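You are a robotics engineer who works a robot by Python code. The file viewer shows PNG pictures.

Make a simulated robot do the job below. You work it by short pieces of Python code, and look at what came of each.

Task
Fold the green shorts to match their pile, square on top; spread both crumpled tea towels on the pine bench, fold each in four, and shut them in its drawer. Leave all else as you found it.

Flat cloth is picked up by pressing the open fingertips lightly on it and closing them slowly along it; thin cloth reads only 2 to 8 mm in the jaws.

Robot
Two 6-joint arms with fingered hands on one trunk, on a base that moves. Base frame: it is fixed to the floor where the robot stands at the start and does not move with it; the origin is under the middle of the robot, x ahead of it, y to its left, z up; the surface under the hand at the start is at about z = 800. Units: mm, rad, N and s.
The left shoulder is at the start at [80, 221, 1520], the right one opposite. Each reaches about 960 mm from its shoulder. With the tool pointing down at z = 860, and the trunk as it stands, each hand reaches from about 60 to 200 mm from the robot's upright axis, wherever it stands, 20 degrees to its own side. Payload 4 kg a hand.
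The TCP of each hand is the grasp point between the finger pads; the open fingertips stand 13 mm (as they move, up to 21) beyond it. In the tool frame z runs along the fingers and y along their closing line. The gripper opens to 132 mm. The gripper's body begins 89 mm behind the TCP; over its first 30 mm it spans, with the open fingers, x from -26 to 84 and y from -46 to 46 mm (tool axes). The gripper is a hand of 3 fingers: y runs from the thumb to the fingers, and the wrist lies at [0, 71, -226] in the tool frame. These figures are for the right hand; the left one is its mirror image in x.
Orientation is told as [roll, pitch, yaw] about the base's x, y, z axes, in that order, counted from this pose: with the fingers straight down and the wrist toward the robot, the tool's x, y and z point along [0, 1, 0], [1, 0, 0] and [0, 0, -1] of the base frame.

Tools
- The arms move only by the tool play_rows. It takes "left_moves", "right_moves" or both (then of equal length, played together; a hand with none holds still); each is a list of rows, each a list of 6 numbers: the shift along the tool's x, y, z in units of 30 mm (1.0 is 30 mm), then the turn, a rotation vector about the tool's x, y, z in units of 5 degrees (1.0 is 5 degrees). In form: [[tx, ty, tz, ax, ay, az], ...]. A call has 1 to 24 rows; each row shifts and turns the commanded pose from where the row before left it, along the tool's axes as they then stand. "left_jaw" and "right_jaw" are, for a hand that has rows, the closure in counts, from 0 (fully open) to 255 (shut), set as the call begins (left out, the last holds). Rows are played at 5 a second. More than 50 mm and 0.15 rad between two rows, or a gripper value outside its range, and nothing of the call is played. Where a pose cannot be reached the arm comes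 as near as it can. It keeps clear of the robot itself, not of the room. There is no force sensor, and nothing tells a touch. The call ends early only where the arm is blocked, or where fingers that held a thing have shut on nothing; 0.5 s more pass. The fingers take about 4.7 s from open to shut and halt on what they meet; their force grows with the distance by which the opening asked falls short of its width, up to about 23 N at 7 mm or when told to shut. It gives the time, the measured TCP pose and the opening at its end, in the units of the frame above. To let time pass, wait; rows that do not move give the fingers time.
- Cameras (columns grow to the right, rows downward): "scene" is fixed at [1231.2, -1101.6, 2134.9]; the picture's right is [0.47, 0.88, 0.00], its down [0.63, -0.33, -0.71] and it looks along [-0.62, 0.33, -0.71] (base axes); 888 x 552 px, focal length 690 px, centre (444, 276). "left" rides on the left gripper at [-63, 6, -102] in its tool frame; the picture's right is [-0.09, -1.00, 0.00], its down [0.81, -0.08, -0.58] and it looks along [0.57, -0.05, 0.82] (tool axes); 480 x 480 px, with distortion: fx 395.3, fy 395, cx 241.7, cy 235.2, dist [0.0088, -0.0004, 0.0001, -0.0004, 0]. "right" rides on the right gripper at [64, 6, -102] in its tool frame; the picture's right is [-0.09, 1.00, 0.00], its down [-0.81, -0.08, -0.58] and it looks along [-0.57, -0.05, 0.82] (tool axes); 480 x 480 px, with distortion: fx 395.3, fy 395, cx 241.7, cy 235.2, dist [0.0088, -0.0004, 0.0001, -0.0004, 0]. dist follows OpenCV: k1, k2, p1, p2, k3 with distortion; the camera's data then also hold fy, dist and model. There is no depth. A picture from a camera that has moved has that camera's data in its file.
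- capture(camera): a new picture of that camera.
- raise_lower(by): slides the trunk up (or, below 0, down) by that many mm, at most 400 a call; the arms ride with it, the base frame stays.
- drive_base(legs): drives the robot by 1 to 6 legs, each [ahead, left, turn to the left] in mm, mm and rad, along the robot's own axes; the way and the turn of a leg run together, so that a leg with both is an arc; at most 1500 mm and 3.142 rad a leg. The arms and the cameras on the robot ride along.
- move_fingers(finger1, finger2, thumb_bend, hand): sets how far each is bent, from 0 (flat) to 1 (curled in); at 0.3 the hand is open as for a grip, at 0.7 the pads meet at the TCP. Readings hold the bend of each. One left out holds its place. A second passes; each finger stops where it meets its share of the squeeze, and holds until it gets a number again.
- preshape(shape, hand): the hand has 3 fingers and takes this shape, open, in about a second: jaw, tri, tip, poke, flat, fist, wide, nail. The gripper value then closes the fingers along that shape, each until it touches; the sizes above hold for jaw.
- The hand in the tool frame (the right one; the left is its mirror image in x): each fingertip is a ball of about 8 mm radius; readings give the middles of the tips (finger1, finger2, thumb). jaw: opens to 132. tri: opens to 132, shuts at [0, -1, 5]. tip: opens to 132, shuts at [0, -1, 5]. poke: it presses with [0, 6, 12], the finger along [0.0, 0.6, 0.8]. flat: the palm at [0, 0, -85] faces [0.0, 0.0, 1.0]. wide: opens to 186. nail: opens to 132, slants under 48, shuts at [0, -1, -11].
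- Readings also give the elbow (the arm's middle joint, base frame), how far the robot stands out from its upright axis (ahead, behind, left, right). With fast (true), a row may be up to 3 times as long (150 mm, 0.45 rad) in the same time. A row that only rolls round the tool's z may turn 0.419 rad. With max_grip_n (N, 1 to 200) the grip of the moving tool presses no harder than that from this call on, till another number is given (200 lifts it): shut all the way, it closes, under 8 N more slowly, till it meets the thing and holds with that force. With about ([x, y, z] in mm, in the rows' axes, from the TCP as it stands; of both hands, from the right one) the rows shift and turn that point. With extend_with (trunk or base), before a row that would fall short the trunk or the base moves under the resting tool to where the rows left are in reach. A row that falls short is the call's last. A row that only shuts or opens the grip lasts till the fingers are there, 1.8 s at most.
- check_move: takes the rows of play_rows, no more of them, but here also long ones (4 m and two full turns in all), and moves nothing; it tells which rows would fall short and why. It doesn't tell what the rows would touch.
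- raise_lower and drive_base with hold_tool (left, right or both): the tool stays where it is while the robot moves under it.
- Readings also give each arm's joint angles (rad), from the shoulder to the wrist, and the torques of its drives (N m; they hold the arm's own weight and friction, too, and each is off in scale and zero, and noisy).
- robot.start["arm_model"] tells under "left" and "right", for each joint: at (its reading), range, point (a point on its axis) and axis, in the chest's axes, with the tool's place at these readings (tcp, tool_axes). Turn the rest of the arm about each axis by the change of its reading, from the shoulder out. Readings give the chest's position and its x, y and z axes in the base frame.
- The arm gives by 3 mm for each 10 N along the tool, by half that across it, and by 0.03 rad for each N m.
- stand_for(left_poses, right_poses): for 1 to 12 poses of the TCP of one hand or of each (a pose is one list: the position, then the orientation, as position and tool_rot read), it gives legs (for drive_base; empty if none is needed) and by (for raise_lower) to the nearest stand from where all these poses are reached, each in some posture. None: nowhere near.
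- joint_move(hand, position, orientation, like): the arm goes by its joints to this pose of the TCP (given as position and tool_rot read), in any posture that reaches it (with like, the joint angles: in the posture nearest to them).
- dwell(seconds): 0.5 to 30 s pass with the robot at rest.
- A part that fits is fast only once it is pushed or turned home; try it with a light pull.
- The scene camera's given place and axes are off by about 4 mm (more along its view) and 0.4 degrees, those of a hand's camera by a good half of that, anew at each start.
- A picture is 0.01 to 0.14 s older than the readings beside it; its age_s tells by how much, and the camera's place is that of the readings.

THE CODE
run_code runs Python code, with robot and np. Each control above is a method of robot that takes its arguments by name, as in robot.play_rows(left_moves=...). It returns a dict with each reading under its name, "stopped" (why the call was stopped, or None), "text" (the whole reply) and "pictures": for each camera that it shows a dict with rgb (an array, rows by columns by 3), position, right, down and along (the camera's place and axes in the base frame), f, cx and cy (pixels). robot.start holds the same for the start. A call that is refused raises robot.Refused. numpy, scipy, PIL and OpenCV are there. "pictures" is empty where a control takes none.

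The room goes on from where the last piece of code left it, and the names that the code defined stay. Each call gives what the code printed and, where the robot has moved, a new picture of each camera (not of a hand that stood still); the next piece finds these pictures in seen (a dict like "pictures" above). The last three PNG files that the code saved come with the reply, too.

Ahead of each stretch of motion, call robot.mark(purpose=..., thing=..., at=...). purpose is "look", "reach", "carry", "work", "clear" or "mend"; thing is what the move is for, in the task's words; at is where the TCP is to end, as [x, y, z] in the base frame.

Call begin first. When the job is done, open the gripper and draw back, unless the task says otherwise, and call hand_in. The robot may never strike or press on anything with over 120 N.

Request:
begin()

```text
The code runs in /workdir/runs/start0.
time: 0.0
left_position: [600.7, 221.2, 899.3]
left_tool_rot: [-0.002, 0.0, 0.0]
left_finger_gap: 132.0
left_shape: jaw
left_bend: [0.3, 0.3, 0.3]
left_fingertips: [[-11.7, 74.0, 5.3], [12.1, 73.7, 5.6], [-0.5, -74.8, 3.5]]
left_joint angles: [0.0, 0.691, 0.0, 0.609, 0.0, -1.995, -0.002]
left_joint torques: [-2.8, 22.16, 1.45, 4.85, 0.01, -0.78, 0.06]
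left_elbow: [348.0, 221.0, 1255.0]
right_position: [564.1, -56.1, 899.1]
right_tool_rot: [0.0, 0.002, 0.0]
right_finger_gap: 132.0
right_shape: jaw
right_bend: [0.3, 0.3, 0.3]
right_fingertips: [[11.4, 73.9, 4.4], [-11.2, 73.5, 4.8], [0.1, -74.7, 3.9]]
right_joint angles: [-0.29, 0.621, 0.0, 0.731, 0.204, -2.021, 0.314]
right_joint torques: [2.09, 21.74, -1.01, 4.13, -0.02, -0.48, 0.04]
right_elbow: [319.0, -150.0, 1238.0]
trunk travel left (down, up): [-773.0, 67.0]
robot x, y, heading: [-0.7, 2.8, 0.006]
stands out: [730.0, 290.0, 290.0, 310.0]
chest position: [5.3, 0.7, 1520.2]
chest axes: [[1.0, 0.0, -0.0035], [0.0, 1.0, -0.0005], [0.0035, 0.0005, 1.0]]
at 0 s; pictures: scene, right, left
```

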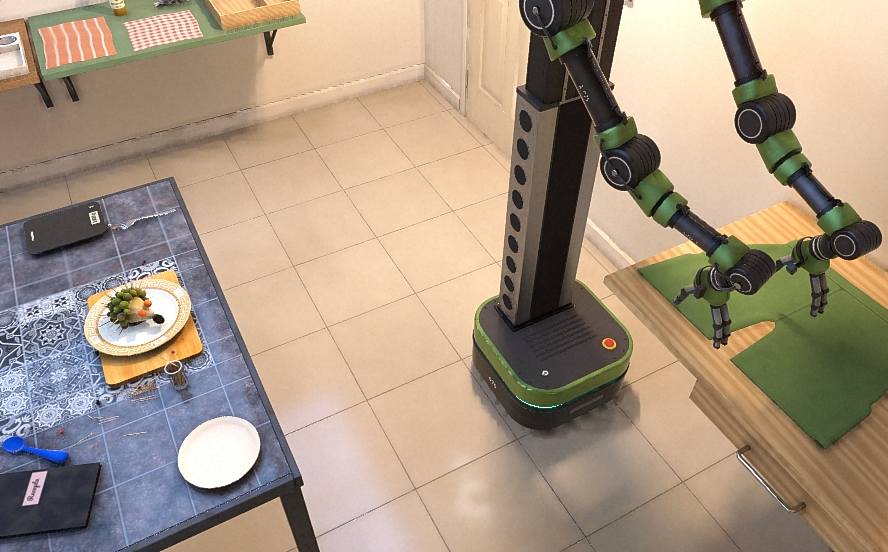

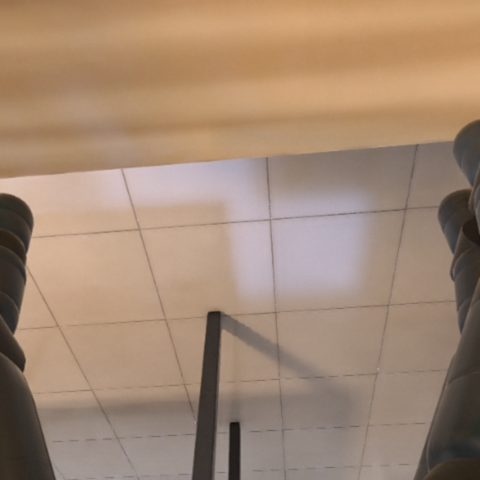

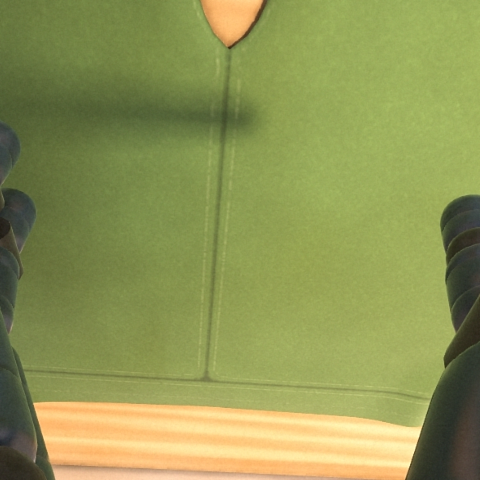

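```python
import json
from PIL import Image
s=robot.start
for k,v in s.items():
    if k in('pictures',): 
        for c,p in v.items(): print(c,{kk:(vv if kk!='rgb' else vv.shape) for kk,vv in p.items()})
    elif k=='text': pass
    else: print(k,v)
im=Image.fromarray(s['pictures']['scene']['rgb'])
im.crop((580,150,888,552)).resize((924,1206),Image.LANCZOS).save('a.png')
im.crop((0,0,320,120)).resize((1280,480),Image.LANCZOS).save('b.png')
print([m for m in dir(robot) if not m.startswith('_')])
```

```text
stopped None
time 0.0
left_position [600.7, 221.2, 899.3]
left_tool_rot [-0.002, 0.0, 0.0]
left_finger_gap 132.0
left_shape jaw
left_bend [0.3, 0.3, 0.3]
left_fingertips [[-11.7, 74.0, 5.3], [12.1, 73.7, 5.6], [-0.5, -74.8, 3.5]]
left_joint angles [0.0, 0.691, 0.0, 0.609, 0.0, -1.995, -0.002]
left_joint torques [-2.8, 22.16, 1.45, 4.85, 0.01, -0.78, 0.06]
left_elbow [348.0, 221.0, 1255.0]
right_position [564.1, -56.1, 899.1]
right_tool_rot [0.0, 0.002, 0.0]
right_finger_gap 132.0
right_shape jaw
right_bend [0.3, 0.3, 0.3]
right_fingertips [[11.4, 73.9, 4.4], [-11.2, 73.5, 4.8], [0.1, -74.7, 3.9]]
right_joint angles [-0.29, 0.621, 0.0, 0.731, 0.204, -2.021, 0.314]
right_joint torques [2.09, 21.74, -1.01, 4.13, -0.02, -0.48, 0.04]
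right_elbow [319.0, -150.0, 1238.0]
trunk travel left (down, up) [-773.0, 67.0]
robot x, y, heading [-0.7, 2.8, 0.006]
stands out [730.0, 290.0, 290.0, 310.0]
chest position [5.3, 0.7, 1520.2]
chest axes [[1.0, 0.0, -0.0035], [0.0, 1.0, -0.0005], [0.0035, 0.0005, 1.0]]
scene {'position': array([ 1231.2, -1101.6,  2134.9]), 'right': array([0.4683, 0.8836, 0.    ]), 'down': array([ 0.6257, -0.3316, -0.7061]), 'along': array([-0.6239,  0.3306, -0.7082]), 'f': 689.8, 'cx': 444.0, 'cy': 276.0, 'age_s': 0.042, 'rgb': (552, 888, 3)}
right {'position': array([ 569.9,    7.9, 1000.6]), 'right': array([ 0.9959, -0.0905, -0.0015]), 'down': array([-0.0732, -0.8141,  0.576 ]), 'along': array([-0.0534, -0.5736, -0.8174]), 'f': 395.3, 'cx': 241.7, 'cy': 235.2, 'fy': 395.0, 'dist': array([ 0.0088, -0.0004,  0.0001, -0.0004,  0.    ]), 'model': 'radial', 'age_s': 0.041, 'rgb': (480, 480, 3)}
left {'position': array([ 606.6,  157.8, 1001.6]), 'right': array([-9.956e-01, -9.380e-02,  7.000e-04]), 'down': array([-0.0765,  0.8161,  0.5729]), 'along': array([-0.0544,  0.5703, -0.8196]), 'f': 395.3, 'cx': 241.7, 'cy': 235.2, 'fy': 395.0, 'dist': array([ 0.0088, -0.0004,  0.0001, -0.0004,  0.    ]), 'model': 'radial', 'age_s': 0.037, 'rgb': (480, 480, 3)}
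arm_model {'left': {'at': [0.00017, 0.69045, 0.0, 0.60982, 0.00035, -1.99509, -0.00122], 'range': [[-1.8675, 1.8675], [-1.15192, 2.16421], [0.0, 0.0], [0.03491, 2.56563], [-2.86234, 2.86234], [-2.00713, 2.00713], [-3.00197, 3.00197]], 'point': [[74.4, 220.1, 104.1], [74.7, 220.1, 0.5], [146.7, 220.2, -86.0], [343.7, 220.3, -263.5], [439.3, 220.3, -329.0], [663.6, 220.4, -390.4], [619.0, 220.4, -444.3]], 'axis': [[-0.0035, -0.0005, 1.0], [0.0002, -1.0, -0.0005], [0.0, 0.0, 0.0], [0.0002, -1.0, -0.0005], [-0.9646, -0.0003, 0.2639], [0.0003, -1.0, -0.0002], [0.6375, 0.0, 0.7704]], 'slides': [False, False, False, False, False, False, False], 'tcp': [594.4, 220.3, -616.5], 'tool_axes': [[0.0007, 1.0, -0.0006], [1.0, -0.0007, 0.0069], [0.0069, -0.0006, -1.0]]}, 'right': {'at': [-0.28955, 0.62204, 0.0, 0.73164, 0.2049, -2.02022, 0.31451], 'range': [[-1.8675, 1.8675], [-1.15192, 2.16421], [0.0, 0.0], [0.03491, 2.56563], [-2.86234, 2.86234], [-2.00713, 2.00713], [-3.00197, 3.00197]], 'point': [[74.4, -221.6, 103.9], [74.7, -221.5, 0.3], [137.9, -202.8, -90.9], [314.7, -150.2, -281.5], [409.5, -122.0, -341.8], [627.3, -57.1, -391.1], [582.6, -57.1, -445.0]], 'axis': [[0.0035, 0.0005, -1.0], [0.2856, -0.9584, 0.0005], [0.0, 0.0, 0.0], [0.2856, -0.9584, 0.0005], [0.9366, 0.279, -0.2121], [0.2383, -0.9507, -0.1983], [-0.6384, 0.0006, -0.7697]], 'slides': [False, False, False, False, False, False, False], 'tcp': [557.9, -56.9, -617.1], 'tool_axes': [[-0.0002, 1.0, 0.0009], [1.0, 0.0002, 0.0057], [0.0057, 0.0009, -1.0]]}}
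['Refused', 'start']
at 0 s; pictures: a.png, b.png
```

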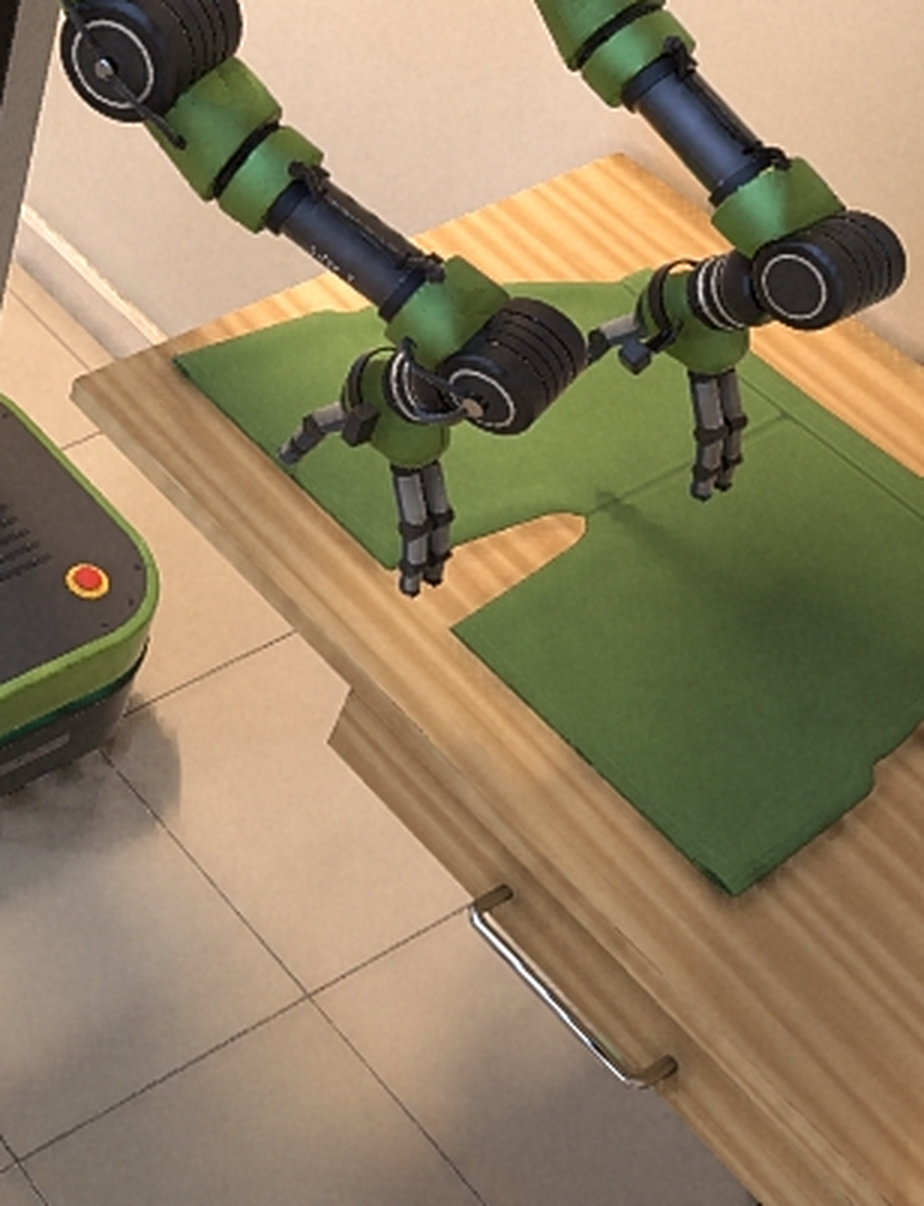

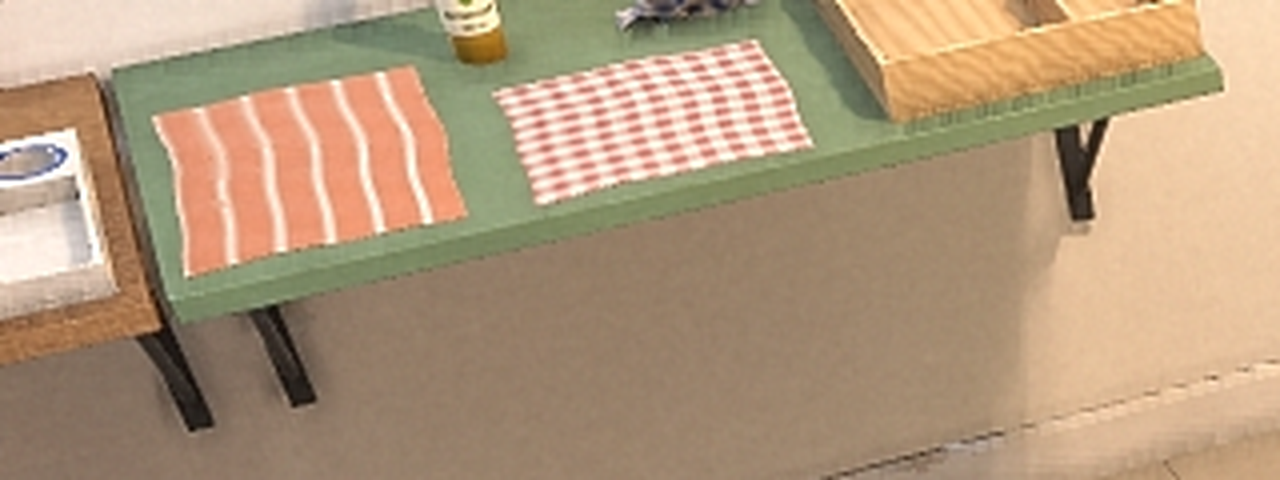

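```python
import cv2, numpy as np
from scipy.spatial.transform import Rotation as Rot
np.set_printoptions(precision=1,suppress=True,linewidth=160)
def K(p):
    return np.array([[p['f'],0,p['cx']],[0,p.get('fy',p['f']),p['cy']],[0,0,1.]]), np.array(p.get('dist',np.zeros(5)),float)
def Rc(p): return np.array([p['right'],p['down'],p['along']],float)
def ray(p,u,v):
    k,d=K(p); n=cv2.undistortPoints(np.array([[[u,v]]],float),k,d)[0,0]
    r=Rc(p).T@np.array([n[0],n[1],1.]); return r/np.linalg.norm(r)
def bp(p,u,v,z=800):
    r=ray(p,u,v); o=np.array(p['position'],float); return o+r*(z-o[2])/r[2]
def proj(p,P):
    P=np.atleast_2d(np.array(P,float)); c=(P-np.array(p['position']))@Rc(p).T
    k,d=K(p); x=c[:,0]/c[:,2]; y=c[:,1]/c[:,2]; r2=x*x+y*y
    f=1+d[0]*r2+d[1]*r2*r2
    xd=x*f+2*d[2]*x*y+d[3]*(r2+2*x*x); yd=y*f+d[2]*(r2+2*y*y)+2*d[3]*x*y
    uv=np.stack([k[0,0]*xd+k[0,2],k[1,1]*yd+k[1,2]],1); uv[(c[:,2]<=1)|(r2>3)]=-1e4
    return uv
def tri(obs):
    A=np.zeros((3,3));b=np.zeros(3)
    for p,u,v in obs:
        r=ray(p,u,v);M=np.eye(3)-np.outer(r,r);A+=M;b+=M@np.array(p['position'])
    X=np.linalg.solve(A,b)
    return X,[float(np.linalg.norm(proj(p,X)[0]-[u,v])) for p,u,v in obs]
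def ortho(p,x0,x1,y0,y1,z=800,s=1.0,grid=50,name=None,raw=False):
    # top view: x to the right, y up
    xs=np.arange(x0,x1,1/s); ys=np.arange(y1,y0,-1/s)
    X,Y=np.meshgrid(xs,ys); P=np.stack([X.ravel(),Y.ravel(),np.full(X.size,z)],1)
    uv=proj(p,P).reshape(X.shape+(2,)).astype(np.float32)
    im=cv2.remap(np.ascontiguousarray(p['rgb']),uv[...,0],uv[...,1],cv2.INTER_CUBIC,borderValue=0)
    if not raw: im=gridon(im,x0,x1,y0,y1,s,grid)
    if name: Image.fromarray(im).save(name)
    return im
def gridon(im,x0,x1,y0,y1,s,grid=50):
    im=im.copy(); ov=im.copy()
    for x in range(int(np.ceil(x0/grid)*grid),int(x1),grid):
        u=int(round((x-x0)*s)); cv2.line(ov,(u,0),(u,im.shape[0]),(255,255,255),1)
    for y in range(int(np.ceil(y0/grid)*grid),int(y1),grid):
        v=int(round((y1-y)*s)); cv2.line(ov,(0,v),(im.shape[1],v),(255,255,255),1)
    im=cv2.addWeighted(im,0.75,ov,0.25,0)
    g2=grid if grid*s>=45 else grid*2
    for x in range(int(np.ceil(x0/g2)*g2),int(x1),g2):
        cv2.putText(im,str(x),(int((x-x0)*s)+2,12),cv2.FONT_HERSHEY_SIMPLEX,0.4,(0,255,255),1)
    for y in range(int(np.ceil(y0/g2)*g2),int(y1),g2):
        cv2.putText(im,str(y),(2,int((y1-y)*s)-2),cv2.FONT_HERSHEY_SIMPLEX,0.4,(0,255,255),1)
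    return im
def zoom(p,box,k=3,name='z.png'):
    im=Image.fromarray(p['rgb']).crop(box); im=im.resize((im.width*k,im.height*k),Image.LANCZOS); im.save(name)
S0=robot.start['pictures']
ortho(S0['scene'],100,1200,-250,600,800,1.0,name='a.png')
sc=S0['scene']
for n,(u,v) in dict(benchFL=(605,277),benchBL=(786,201),shelfa=(42,75),shelfb=(305,16),crump=(170,3),tab1=(174,178),tab2=(302,477)).items(): print(n,bp(sc,u,v,800))
for n,(u,v) in dict(corner=(425,80),wall1=(590,232),door=(465,115),wl=(0,192),leg=(320,552)).items(): print(n,bp(sc,u,v,0))
print(tri([(sc,580+586/3,150+516/3),(S0['left'],229,47)]))
print(tri([(sc,580+785/3,150+416/3),(S0['left'],207,379)]))
```

```text
benchFL [264.3 -92.1 800. ]
benchBL [259.2 599.7 800. ]
shelfa [-1635.8 -1334.6   800. ]
shelfb [-1650.   -263.5   800. ]
crump [-2061.5  -756.5   800. ]
tab1 [ -736.6 -1031.7   800. ]
tab2 [  445.4 -1025.5   800. ]
corner [-2195.1   582.9     0. ]
wall1 [-586.7  632.9    0. ]
door [-1737.7   607.      0. ]
wl [-2205.2 -1780.1     0. ]
leg [  244.8 -1017.4     0. ]
(array([606.1, 188.9, 807.2]), [1.5017763694712332, 8.034937565915069])
(array([607.9, 416.3, 821.6]), [0.2501289341210123, 0.7378555227010447])
at 0 s; pictures: a.png
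```

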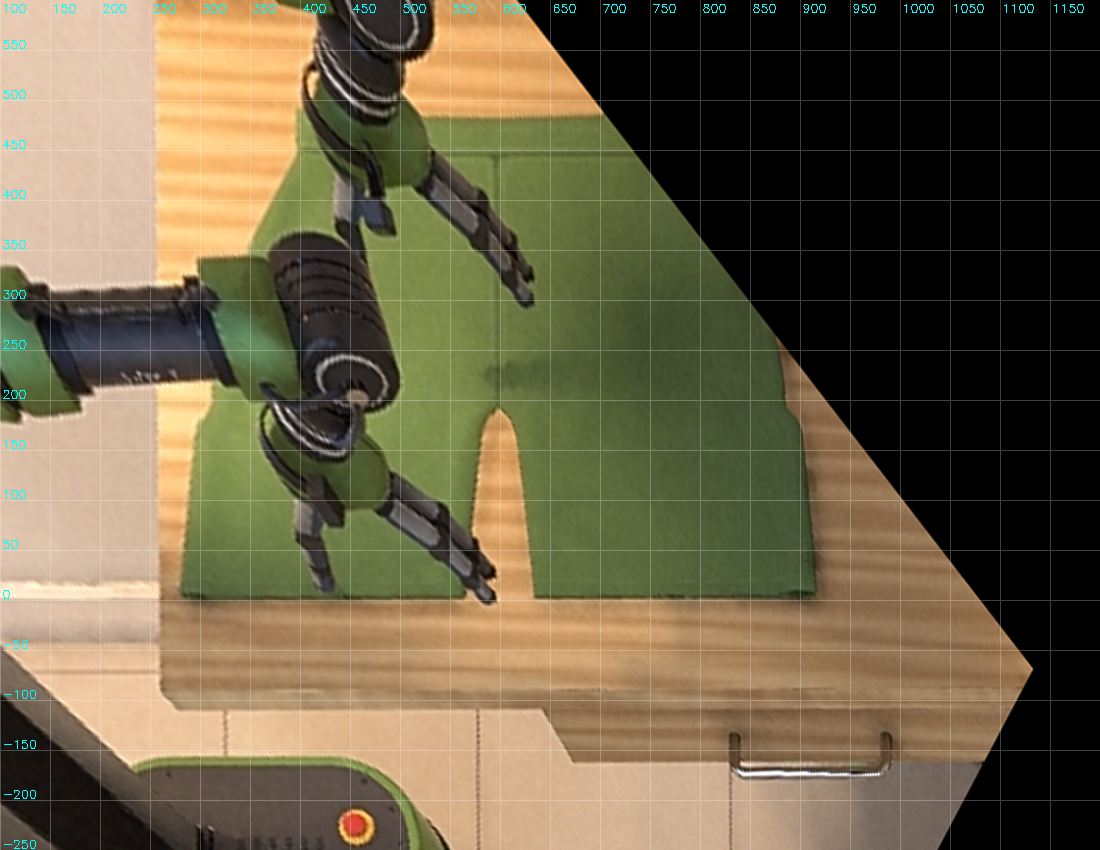

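```python
R0=np.array([[0,1,0],[1,0,0],[0,0,-1.]]).T
def Rof(rpy): return Rot.from_euler('xyz',rpy).as_matrix()@R0
def rpyof(R): return Rot.from_matrix(R@R0.T).as_euler('xyz')
def Rz(a): return Rot.from_euler('z',a).as_matrix()
def Rax(ax,a): ax=np.array(ax,float); return Rot.from_rotvec(ax/np.linalg.norm(ax)*a).as_matrix()
D=np.pi/180
def Ry(yaw,lean=0,toward=0):
    # tool down with yaw (deg); fingers lean by 'lean' deg toward compass direction 'toward' (deg)
    R=Rz(yaw*D)@R0
    if lean: R=Rax([np.sin(toward*D),-np.cos(toward*D),0],lean*D)@R
    return R
ST=dict(robot.start); LOG=[]
def upd(r):
    for k,v in r.items():
        if k not in('pictures','text'): ST[k]=v
    return r
def pose(h): return np.array(ST[h+'_position'],float),Rof(ST[h+'_tool_rot'])
def brief(r=None):
    if r is not None and r.get('stopped'): print('STOPPED:',r['stopped'])
    for h in('left','right'):
        print(h,np.array(ST[h+'_position']),np.array(ST[h+'_tool_rot'])/D,'gap',ST[h+'_finger_gap'],'q',np.round(ST[h+'_joint angles'],2).tolist())
    print('base',ST['robot x, y, heading'],'chest',ST['chest position'],'t',ST['time'])
def torows(p0,Rr,poses):
    rows=[];p=p0.copy();R=Rr.copy()
    for q,Q in poses:
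        t=R.T@(q-p); a=Rot.from_matrix(R.T@Q).as_rotvec()
        rows.append([float(x) for x in np.r_[t/30,a/(5*D)]]); p=np.array(q,float);R=Q
    return rows
def slerp(A,B,t): return A@Rot.from_rotvec(Rot.from_matrix(A.T@B).as_rotvec()*t).as_matrix()
def ang(A,B): return np.linalg.norm(Rot.from_matrix(A.T@B).as_rotvec())
# --- arm model
AM=robot.start['arm_model']
def fk(h,q):
    m=AM[h]; R=np.eye(3);t=np.zeros(3);pts=[]
    for i in range(7):
        a=np.array(m['axis'][i]);c=np.array(m['point'][i]); pts.append(R@c+t)
        if np.linalg.norm(a)<.5: continue
        Ri=Rax(a,q[i]-m['at'][i]); ti=c-Ri@c
        t=R@ti+t; R=R@Ri
    return R@np.array(m['tcp'])+t,R@np.array(m['tool_axes']).T,pts
def chest(): return np.array(ST['chest position'],float),np.array(ST['chest axes'],float).T
def ik(h,p,R,q0,ch=None):
    from scipy.optimize import least_squares
    c,C=ch if ch is not None else chest()
    pl=C.T@(np.array(p)-c);Rl=C.T@R; idx=[0,1,3,4,5,6]
    rg=np.array(AM[h]['range'])[idx]
    def f(x):
        q=np.zeros(7);q[idx]=x; a,A,_=fk(h,q)
        return np.r_[a-pl,200*Rot.from_matrix(A.T@Rl).as_rotvec()]
    x0=np.clip(np.array(q0)[idx],rg[:,0]+1e-3,rg[:,1]-1e-3)
    s=least_squares(f,x0,bounds=(rg[:,0],rg[:,1]),max_nfev=60)
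    q=np.zeros(7);q[idx]=s.x; return q,np.linalg.norm(s.fun)
def chest_at(x,y,hd,z): return np.array([x+5*np.cos(hd*D),y+5*np.sin(hd*D),z]),Rz(hd*D)
def line(a,b,n):
    return [(a[0]+(b[0]-a[0])*t,slerp(a[1],b[1],t)) for t in np.arange(1,n+1)/n]
gl=(np.array([560,290,1150.]),Ry(-85,8,0)); gr=(np.array([560,-130,1150.]),Ry(100,15,10))
L=line(pose('left'),gl,14);Rr=line(pose('right'),gr,14)
for h,P in(('left',L),('right',Rr)):
    q=ST[h+'_joint angles']
    for p,R in P:
        q,e=ik(h,p,R,q); print(h,p,np.round(q,2).tolist(),round(e,1))
r=robot.check_move(left_moves=torows(*pose('left'),L),right_moves=torows(*pose('right'),Rr)); print(r['text']); print(r.keys())
```

```text
left [597.8 226.1 917.2] [-0.01, 0.72, 0.0, 0.58, -0.08, -2.01, -0.11] 8.6
left [594.9 231.  935.1] [-0.01, 0.78, 0.0, 0.51, -0.15, -2.01, -0.21] 21.6
left [592.  235.9 953. ] [-0.02, 0.83, 0.0, 0.43, -0.22, -2.01, -0.31] 33.7
left [589.1 240.9 970.9] [-0.02, 0.89, 0.0, 0.35, -0.29, -2.01, -0.41] 45.2
left [586.2 245.8 988.8] [-0.03, 0.95, 0.0, 0.28, -0.36, -2.01, -0.51] 56.3
left [ 583.3  250.7 1006.7] [-0.04, 0.99, 0.0, 0.23, -0.43, -2.01, -0.6] 67.3
left [ 580.4  255.6 1024.7] [-0.04, 1.11, 0.0, 0.03, -0.47, -1.93, -0.66] 76.6
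left [ 577.4  260.5 1042.6] [-0.04, 1.13, 0.0, 0.03, -0.53, -1.93, -0.77] 87.9
left [ 574.5  265.4 1060.5] [-0.04, 1.15, 0.0, 0.03, -0.58, -1.94, -0.88] 99.4
left [ 571.6  270.3 1078.4] [-0.04, 1.17, 0.0, 0.03, -0.63, -1.93, -0.99] 111.0
left [ 568.7  275.3 1096.3] [-0.04, 1.19, 0.0, 0.03, -0.67, -1.92, -1.1] 122.7
left [ 565.8  280.2 1114.2] [-0.03, 1.21, 0.0, 0.03, -0.7, -1.91, -1.22] 134.3
left [ 562.9  285.1 1132.1] [-0.02, 1.24, 0.0, 0.03, -0.72, -1.89, -1.34] 145.8
left [ 560.  290. 1150.] [-0.01, 1.27, 0.0, 0.03, -0.73, -1.87, -1.46] 157.1
right [563.8 -61.4 917. ] [-0.3, 0.7, 0.0, 0.6, 0.11, -2.01, 0.2] 14.0
right [563.5 -66.7 934.9] [-0.31, 0.79, 0.0, 0.47, 0.02, -2.01, 0.08] 27.2
right [563.2 -71.9 952.9] [-0.33, 0.87, 0.0, 0.35, -0.07, -2.01, -0.03] 38.7
right [562.9 -77.2 970.8] [-0.34, 0.94, 0.0, 0.24, -0.16, -2.01, -0.13] 49.2
right [562.6 -82.5 988.7] [-0.35, 1.06, 0.0, 0.03, -0.24, -1.93, -0.21] 57.8
right [ 562.3  -87.8 1006.6] [-0.36, 1.08, 0.0, 0.03, -0.32, -1.95, -0.32] 68.6
right [ 562.   -93.1 1024.5] [-0.37, 1.1, 0.0, 0.03, -0.4, -1.97, -0.43] 80.0
right [ 561.8  -98.3 1042.5] [-0.38, 1.12, 0.0, 0.03, -0.48, -1.98, -0.55] 91.7
right [ 561.5 -103.6 1060.4] [-0.38, 1.14, 0.0, 0.03, -0.55, -1.98, -0.66] 103.9
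right [ 561.2 -108.9 1078.3] [-0.39, 1.16, 0.0, 0.03, -0.61, -1.98, -0.78] 116.4
right [ 560.9 -114.2 1096.2] [-0.39, 1.18, 0.0, 0.03, -0.67, -1.97, -0.91] 129.2
right [ 560.6 -119.4 1114.2] [-0.39, 1.21, 0.0, 0.03, -0.72, -1.95, -1.03] 142.1
right [ 560.3 -124.7 1132.1] [-0.38, 1.23, 0.0, 0.03, -0.76, -1.92, -1.16] 155.0
right [ 560. -130. 1150.] [-0.37, 1.26, 0.0, 0.03, -0.78, -1.89, -1.3] 167.9
left hand would fall short: row 1, 2, 3, 4, 5, 6, 7, 8, 9, 10, 11, 12, 13, 14 (row 1: joint 5 at its end (1 is at the shoulder); short by 14.0 mm and 0.07 rad; the last pose is in reach with the trunk moved by 50.0 mm; with extend_with the robot looks for a place from which the rows are in reach)
right hand would fall short: row 1, 2, 3, 4, 5, 6, 7, 8, 9, 10, 11, 12, 13, 14 (row 1: joint 5 at its end (1 is at the shoulder); short by 18.0 mm and 0.122 rad; another posture of the arm reaches the last pose; with extend_with the robot looks for a place from which the rows are in reach)
left fingertips at the last pose, as now bent (base frame): [[553.0, 215.0, 1146.0], [577.0, 217.0, 1149.0], [552.0, 364.0, 1147.0]]
right fingertips at the last pose, as now bent (base frame): [[535.0, -60.0, 1143.0], [558.0, -56.0, 1149.0], [572.0, -204.0, 1147.0]]
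dict_keys(['stopped', 'text', 'left hand would fall short', 'right hand would fall short', 'left fingertips at the last pose, as now bent (base frame)', 'right fingertips at the last pose, as now bent (base frame)', 'pictures'])
at 0 s; pictures: scene
```

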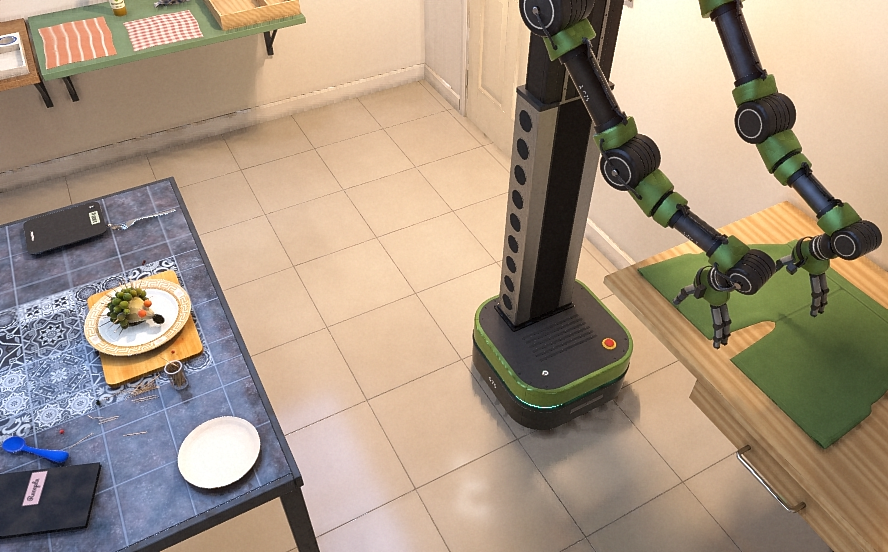

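```python
def _setup(h):
    m=AM[h]; q=np.zeros(7); p,R,pts=fk(h,q)
    d=dict(S=pts[1],E=pts[3],W=pts[5],p=p,R=R); d['Wt']=R.T@(pts[5]-p)
    # axes at zero
    ax=[]
    Rr=np.eye(3)
    for i in range(7):
        a=np.array(m['axis'][i]); ax.append(Rr@a)
        if np.linalg.norm(a)>.5: Rr=Rax(a,-m['at'][i])@Rr if False else Rr@Rax(a,-m['at'][i])
    d['ax']=[np.round(a) for a in ax]; d['axr']=ax
    return d
G={h:_setup(h) for h in('left','right')}
np.set_printoptions(precision=3)
for h in G: print(h,G[h])
np.set_printoptions(precision=1)
```

```text
left {'S': array([ 74.7, 220.1,   0.5]), 'E': array([ 113.951,  220.303, -374.355]), 'W': array([  77.156,  220.446, -716.533]), 'p': array([ 168.758,  220.545, -934.521]), 'R': array([[ 0.   ,  0.764,  0.646],
       [ 1.   , -0.   ,  0.   ],
       [ 0.001,  0.646, -0.764]]), 'Wt': array([   0.013,   70.76 , -225.623]), 'ax': [array([-0., -0.,  1.]), array([ 0., -1., -0.]), array([0., 0., 0.]), array([ 0., -1., -0.]), array([-0., -0.,  1.]), array([-0., -1., -0.]), array([-0., -0.,  1.])], 'axr': [array([-0.004, -0.001,  1.   ]), array([ 0.   , -1.   , -0.001]), array([0., 0., 0.]), array([ 0.   , -1.   , -0.001]), array([-0.003, -0.   ,  1.   ]), array([-0.   , -1.   , -0.001]), array([-0.004, -0.001,  1.   ])]}
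right {'S': array([  74.716, -221.484,    0.3  ]), 'E': array([ 113.985, -221.356, -374.604]), 'W': array([  77.217, -221.173, -716.725]), 'p': array([ 168.795, -221.025, -934.678]), 'R': array([[-0.   ,  0.764,  0.645],
       [ 1.   , -0.   ,  0.001],
       [ 0.001,  0.645, -0.764]]), 'Wt': array([  -0.011,   70.698, -225.596]), 'ax': [array([ 0.,  0., -1.]), array([ 0., -1., -0.]), array([0., 0., 0.]), array([ 0., -1., -0.]), array([ 0.,  0., -1.]), array([ 0., -1., -0.]), array([ 0.,  0., -1.])], 'axr': [array([ 0.004,  0.001, -1.   ]), array([ 0.   , -1.   , -0.001]), array([0., 0., 0.]), array([ 0.   , -1.   , -0.001]), array([ 0.003,  0.001, -1.   ]), array([ 0.   , -1.   , -0.001]), array([ 0.003,  0.001, -1.   ])]}
at 0 s; pictures: none, as the robot has not moved
```

```python
def RY(a): c,s=np.cos(a),np.sin(a); return np.array([[c,0,s],[0,1,0],[-s,0,c]])
def RZ(a): c,s=np.cos(a),np.sin(a); return np.array([[c,-s,0],[s,c,0],[0,0,1]])
RZERO=np.array([[0,.7662,.6426],[1,0,0],[0,.6426,-.7662]])
WT=np.array([0,70.7,-225.6]); UU=np.array([38.0,-375.0]); VV=np.array([-38.0,-342.0])
LU,LV=np.linalg.norm(UU),np.linalg.norm(VV); AU=np.arctan2(UU[0],-UU[1]); AV=np.arctan2(VV[0],-VV[1])
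RG=np.array(AM['left']['range'])[[0,1,3,4,5,6]]
def wrap(a): return (a+np.pi)%(2*np.pi)-np.pi
def aik(h,p,R,st=None):
    # st=(x,y,heading deg,chest z); gives list of (q6, margin, elbow)
    if st is None: st=stand()
    s=1 if h=='left' else -1
    C=RZ(st[2]*D); c=np.array([st[0],st[1],st[3]])
    W=C.T@(np.array(p)+R@WT-c)-np.array([80,221*s,0]); Rl=C.T@R; out=[]
    for back in(0,1):
        a1=np.arctan2(W[1],W[0]); r=np.hypot(W[0],W[1])
        if back: a1=wrap(a1+np.pi); r=-r
        if abs(a1)>2.0: continue
        d=np.hypot(r,W[2]); ce=(d*d-LU*LU-LV*LV)/(2*LU*LV)
        over=max(0,d-(LU+LV))
        e=np.arccos(np.clip(ce,-1,1))
        th=np.arctan2(r,-W[2])-np.arctan2(LV*np.sin(e),LU+LV*np.cos(e))
        q2=th-AU; q4=e+AU-AV
        M=(RZ(a1)@RY(-(q2+q4))).T@Rl@RZERO.T
        b=np.arccos(np.clip(M[2,2],-1,1))
        for sg in(1,-1):
            a5=np.arctan2(sg*M[1,2],sg*M[0,2]); a7=np.arctan2(sg*M[2,1],-sg*M[2,0])
            q=np.array([s*a1,q2,q4,s*a5,-sg*b,s*a7])
            m=min((q-RG[:,0]).min(),(RG[:,1]-q).min(),(LU+LV-d)/100)
            el=c+C@(np.array([80,221*s,0])+RZ(a1)@np.array([LU*np.sin(th),0,-LU*np.cos(th)]))
            out.append((q,m,el))
    return out
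def stand():
    b=ST['robot x, y, heading']; return (b[0],b[1],b[2]/D,ST['chest position'][2])
def q6(h): return np.array(ST[h+'_joint angles'])[[0,1,3,4,5,6]]
def track(h,P,st=None,q=None,show=False):
    if q is None: q=q6(h)
    ms=[];js=[]
    for p,R in P:
        so=aik(h,p,R,st)
        if not so: return -9,9,q
        b=min(so,key=lambda o:np.abs(o[0]-q).sum()); js.append(np.abs(b[0]-q).max()); q=b[0]; ms.append(b[1])
        if show: print(h,p,np.round(q,2).tolist(),'m %.2f'%b[1],'elbow',b[2].round())
    return min(ms),max(js[1:] or [0]),q
for h in('left','right'): print([(np.round(o[0],2).tolist(),round(o[1],2)) for o in aik(h,*pose(h))],q6(h).tolist())
for h,sg,y in(('left',-1,250),('right',1,-120)):
  for x in(550,650,750):
    for z in(1050,1150,1250):
        print(h,x,z,[round(max(o[1] for o in aik(h,[x,y,z],Ry(sg*90,l,0))),2) for l in(0,10,20,30)],[round(max(o[1] for o in aik(h,[x,y,z],Ry(-sg*90,l,0))),2) for l in(60,75,90)])
```

```text
[([-0.01, 0.74, 0.51, 0.0, -1.95, 0.0], np.float64(0.06)), ([-0.01, 0.74, 0.51, -3.14, 1.95, -3.14], np.float64(-0.27))] [0.0, 0.691, 0.609, 0.0, -1.995, -0.002]
[([-0.28, 0.64, 0.69, 0.2, -2.01, 0.3], np.float64(0.0)), ([-0.28, 0.64, 0.69, -2.94, 2.01, -2.84], np.float64(-0.08))] [-0.29, 0.621, 0.731, 0.204, -2.021, 0.314]
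left 550 1050 [np.float64(0.06), np.float64(0.17), np.float64(0.3), np.float64(0.45)] [np.float64(0.6), np.float64(0.72), np.float64(0.88)]
left 550 1150 [np.float64(-0.12), np.float64(-0.03), np.float64(0.09), np.float64(0.23)] [np.float64(0.35), np.float64(0.43), np.float64(0.58)]
left 550 1250 [np.float64(-0.27), np.float64(-0.19), np.float64(-0.1), np.float64(0.02)] [np.float64(0.17), np.float64(0.21), np.float64(0.31)]
left 650 1050 [np.float64(0.19), np.float64(0.27), np.float64(0.38), np.float64(0.51)] [np.float64(0.85), np.float64(0.95), np.float64(1.03)]
left 650 1150 [np.float64(0.01), np.float64(0.09), np.float64(0.19), np.float64(0.31)] [np.float64(0.62), np.float64(0.67), np.float64(0.81)]
left 650 1250 [np.float64(-0.13), np.float64(-0.07), np.float64(0.02), np.float64(0.13)] [np.float64(0.45), np.float64(0.47), np.float64(0.56)]
left 750 1050 [np.float64(0.04), np.float64(0.4), np.float64(0.52), np.float64(0.63)] [np.float64(0.95), np.float64(1.0), np.float64(0.66)]
left 750 1150 [np.float64(0.23), np.float64(0.26), np.float64(0.33), np.float64(0.44)] [np.float64(0.8), np.float64(0.99), np.float64(1.09)]
left 750 1250 [np.float64(0.08), np.float64(0.11), np.float64(0.18), np.float64(0.27)] [np.float64(0.64), np.float64(0.78), np.float64(0.86)]
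right 550 1050 [np.float64(-0.07), np.float64(0.02), np.float64(0.12), np.float64(0.25)] [np.float64(0.56), np.float64(0.68), np.float64(0.83)]
right 550 1150 [np.float64(-0.25), np.float64(-0.16), np.float64(-0.06), np.float64(0.06)] [np.float64(0.31), np.float64(0.39), np.float64(0.54)]
right 550 1250 [np.float64(-0.38), np.float64(-0.3), np.float64(-0.21), np.float64(-0.1)] [np.float64(0.12), np.float64(0.16), np.float64(0.27)]
right 650 1050 [np.float64(0.09), np.float64(0.16), np.float64(0.25), np.float64(0.36)] [np.float64(0.81), np.float64(0.91), np.float64(1.07)]
right 650 1150 [np.float64(-0.09), np.float64(-0.02), np.float64(0.07), np.float64(0.18)] [np.float64(0.57), np.float64(0.63), np.float64(0.77)]
right 650 1250 [np.float64(-0.23), np.float64(-0.16), np.float64(-0.08), np.float64(0.03)] [np.float64(0.41), np.float64(0.42), np.float64(0.52)]
right 750 1050 [np.float64(-0.11), np.float64(0.23), np.float64(0.43), np.float64(0.51)] [np.float64(1.15), np.float64(1.09), np.float64(0.74)]
right 750 1150 [np.float64(0.16), np.float64(0.18), np.float64(0.24), np.float64(0.33)] [np.float64(0.9), np.float64(0.94), np.float64(1.07)]
right 750 1250 [np.float64(0.02), np.float64(0.04), np.float64(0.1), np.float64(0.18)] [np.float64(0.74), np.float64(0.74), np.float64(0.82)]
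at 0 s; pictures: none, as the robot has not moved
```

```python
def play(L=None,Rr=None,lj=None,rj=None,check=True,quiet=False,**kw):
    # L, Rr: lists of (p,R) absolute poses; played in chunks of 24 rows
    n=max(len(L or []),len(Rr or [])); r=None
    if L and len(L)<n: L=L+[L[-1]]*(n-len(L))
    if Rr and len(Rr)<n: Rr=Rr+[Rr[-1]]*(n-len(Rr))
    nch=int(np.ceil(n/24)); sz=int(np.ceil(n/nch))
    for i in range(0,n,sz):
        a={}
        for h,P,j in(('left',L,lj),('right',Rr,rj)):
            if P:
                a[h+'_moves']=torows(*CMD[h],P[i:i+sz])
                if j is not None and i==0: a[h+'_jaw']=int(j)
        r=upd(robot.play_rows(**a,**kw))
        for h,P in(('left',L),('right',Rr)):
            if P: CMD[h]=P[min(i+sz,n)-1]
        if r['stopped']:
            print(r['text']); sync(); break
    if not quiet:
        brief(r)
        for h,P in(('left',L),('right',Rr)):
            if P: print(h,'err',pose(h)[0]-P[-1][0],'ang %.3f'%ang(pose(h)[1],P[-1][1]))
    return r
CMD={}
def sync():
    for h in('left','right'): CMD[h]=pose(h)
sync()
def chk(L=None,Rr=None):
    a={}
    if L: a['left_moves']=torows(*CMD['left'],L)
    if Rr: a['right_moves']=torows(*CMD['right'],Rr)
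    r=robot.check_move(**a); t='\n'.join(l for l in r['text'].split('\n') if 'fingertips' not in l); print(t); return r
def steps(h,P):
    Q=[CMD[h]]+P
    return max(np.linalg.norm(a[0]-b[0]) for a,b in zip(Q,Q[1:])),max(ang(a[1],b[1]) for a,b in zip(Q,Q[1:]))
n=14;p0=pose('left')[0]
L=[]
for i in range(1,n+1):
    t=i/n
    L.append((p0+np.array([140*min(1,t*1.15),30*t,300*t**1.2]),Ry(-90*t,15*min(1,t*3),0)))
print(steps('left',L),track('left',L)); chk(L)
```

```text
(np.float64(27.349059410579983), np.float64(0.1254960456090342)) (np.float64(-0.013814909165350553), np.float64(0.1344958749336984), array([-0.1,  0.8,  1.3, -0.7, -1.8, -1.7]))
left hand would fall short: row 2, 3 (row 2: joint 5 at its end (1 is at the shoulder); short by 11.0 mm and 0.07 rad; another posture of the arm reaches the last pose; with extend_with the robot looks for a place from which the rows are in reach)
at 0 s; pictures: scene
```

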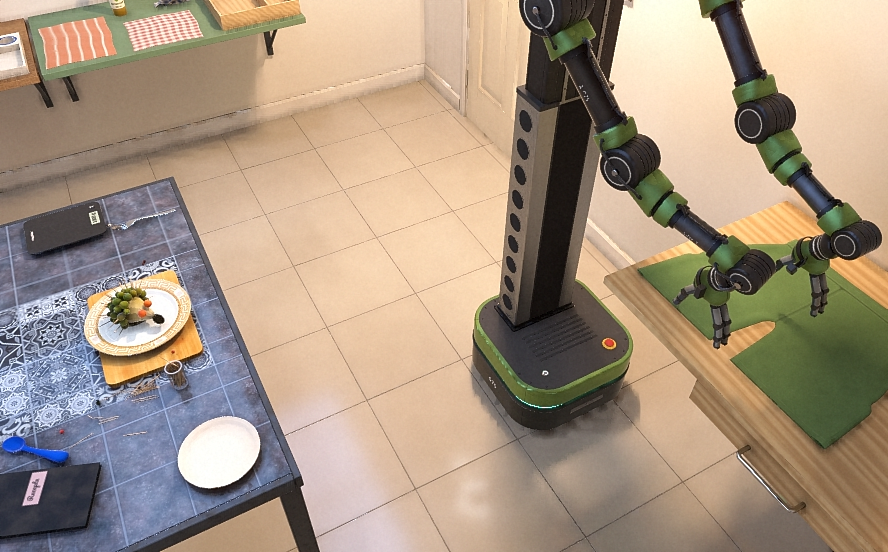

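```python
n=15;L=[]
for i in range(1,n+1):
    t=i/n
    L.append((p0+np.array([140*min(1,t*1.7),30*t,300*t**1.4]),Ry(-90*t,22*min(1,t*4)-7*t,0)))
print(steps('left',L),track('left',L)); r=chk(L)
if 'would fall short' not in r['text']:
    robot.mark(purpose='look',thing='pile of shorts',at=L[-1][0].tolist())
    play(L)
```

```text
(np.float64(27.69386392684258), np.float64(0.1409414188926555)) (np.float64(0.05620498330321144), np.float64(0.14350331065552502), array([-0.1,  0.8,  1.3, -0.7, -1.8, -1.7]))
every row is in reach
left [ 738.2  250.  1201.2] [ 14.9  -0.1 -90. ] gap 132.0 q [-0.07, 0.76, 0.0, 1.36, -0.74, -1.83, -1.71]
right [564.3 -56.  899. ] [0.  0.1 0. ] gap 132.0 q [-0.29, 0.62, 0.0, 0.73, 0.2, -2.02, 0.31]
base [-0.7, 2.8, 0.006] chest [5.5, 0.6, 1520.2] t 4.4
left err [-2.5 -1.2  1.9] ang 0.003
at 4 s; pictures: scene, left
```

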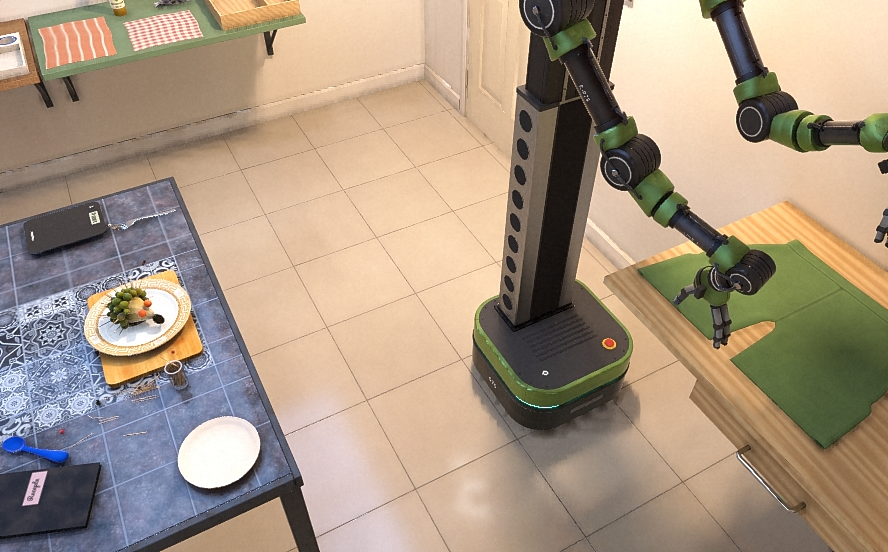

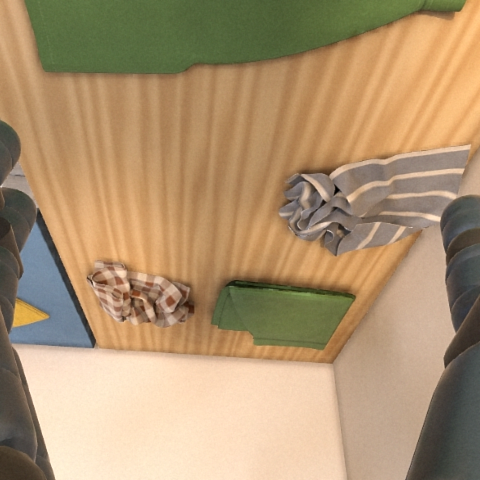

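```python
P1=seen['left']; SC1=seen['scene']
ortho(P1,750,2150,-250,700,800,0.9,name='a.png')
im=Image.fromarray(P1['rgb']).rotate(180).crop((0,100,420,360)); im.resize((1260,780),Image.LANCZOS).save('b.png')
ortho(SC1,200,1000,-150,620,800,1.3,name='c.png')
```

```text
at 4 s; pictures: a.png, b.png, c.png
```

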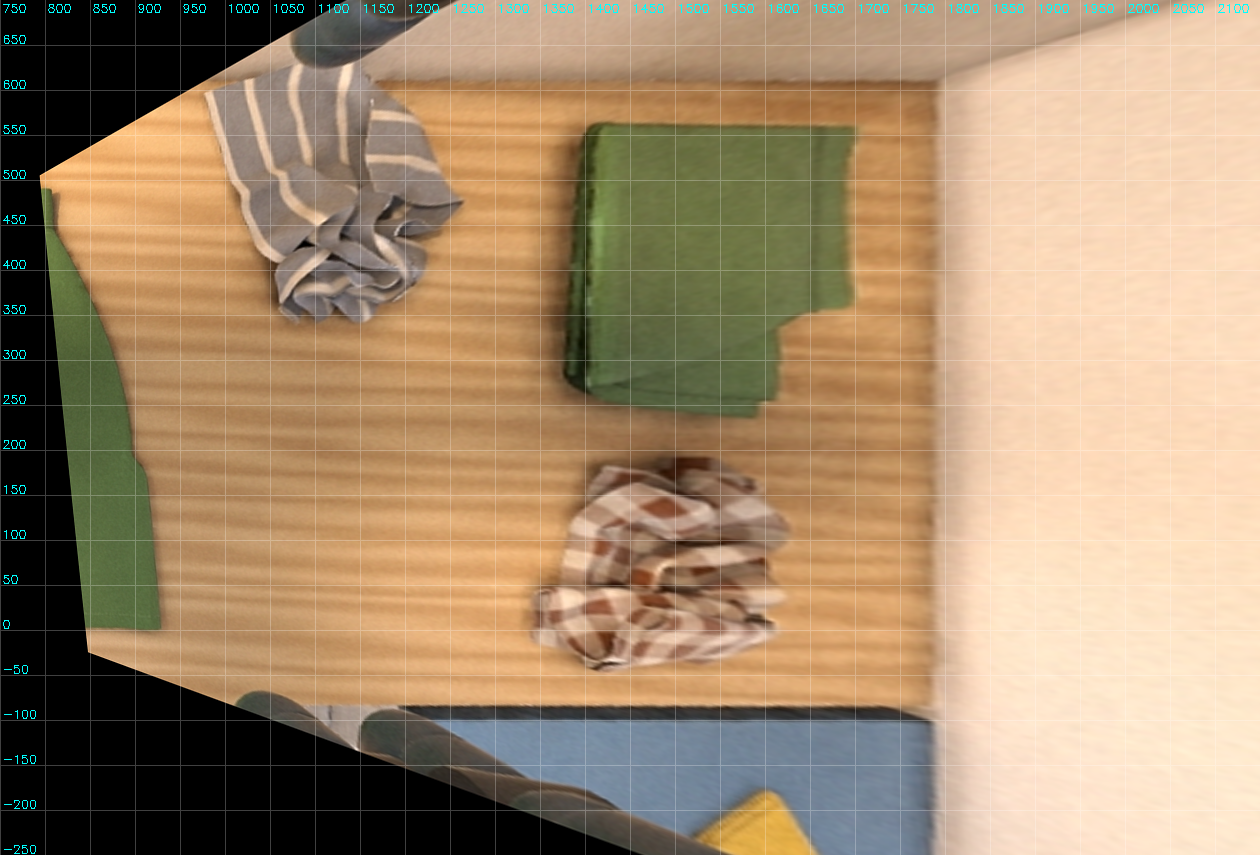

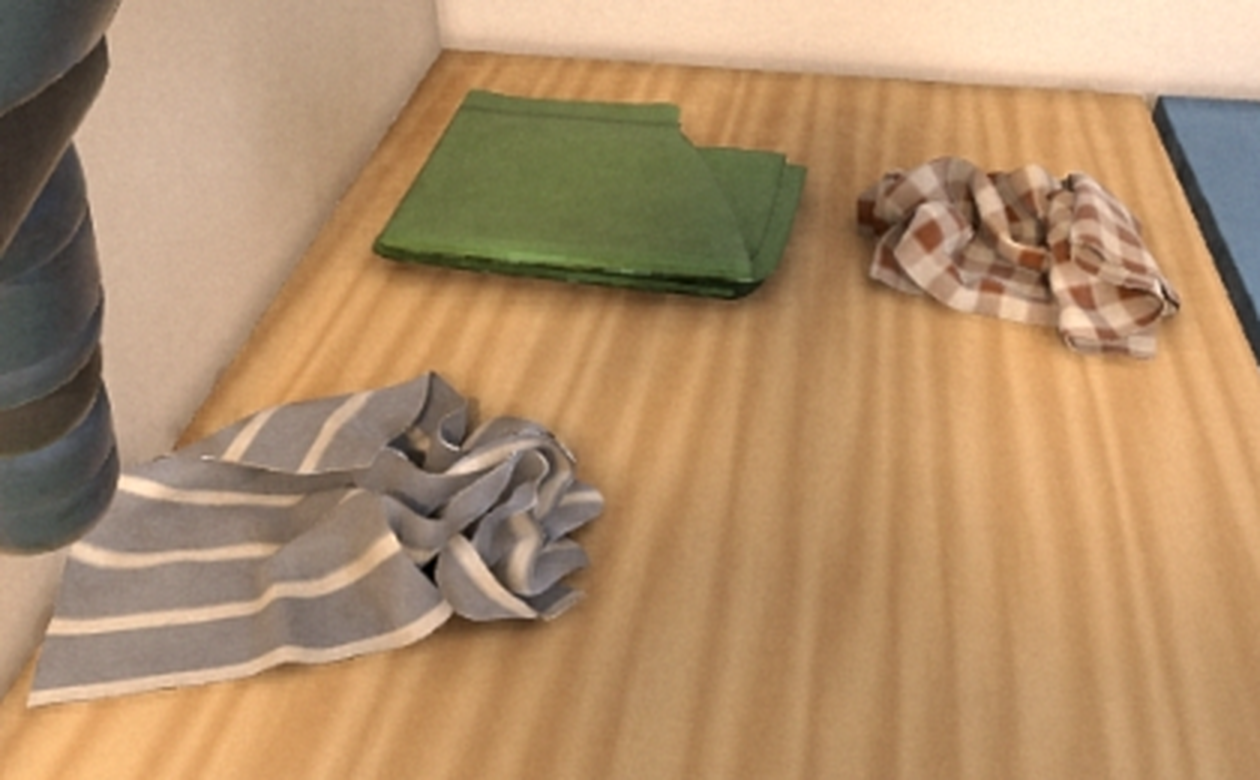

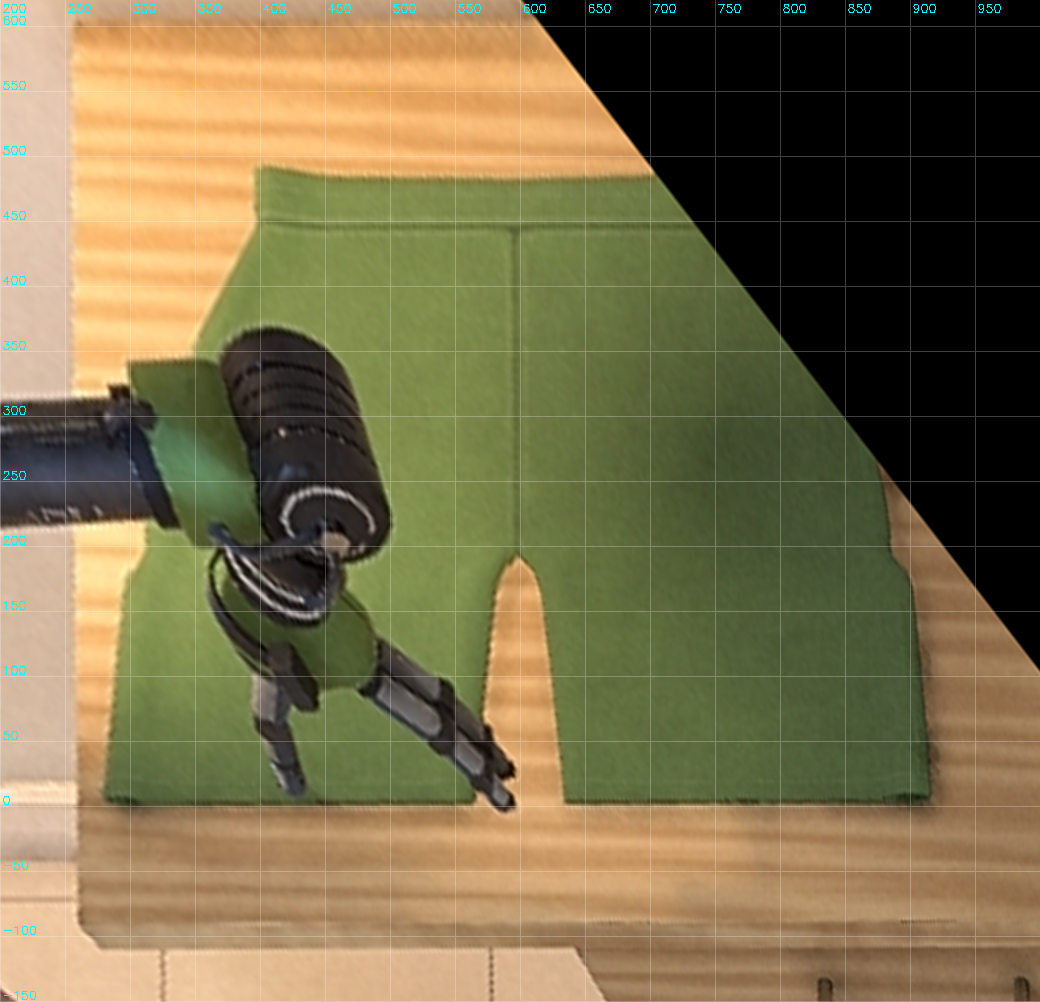

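```python
zoom(SC1,(460,0,660,440),3,'a.png')
ims=[ortho(SC1,-450,450,-450,450,z,0.7,100) for z in(300,380)]
Image.fromarray(np.hstack(ims)).save('b.png')
zoom(P1,(0,140,120,380),4,'c.png')
```

```text
at 4 s; pictures: a.png, b.png, c.png
```

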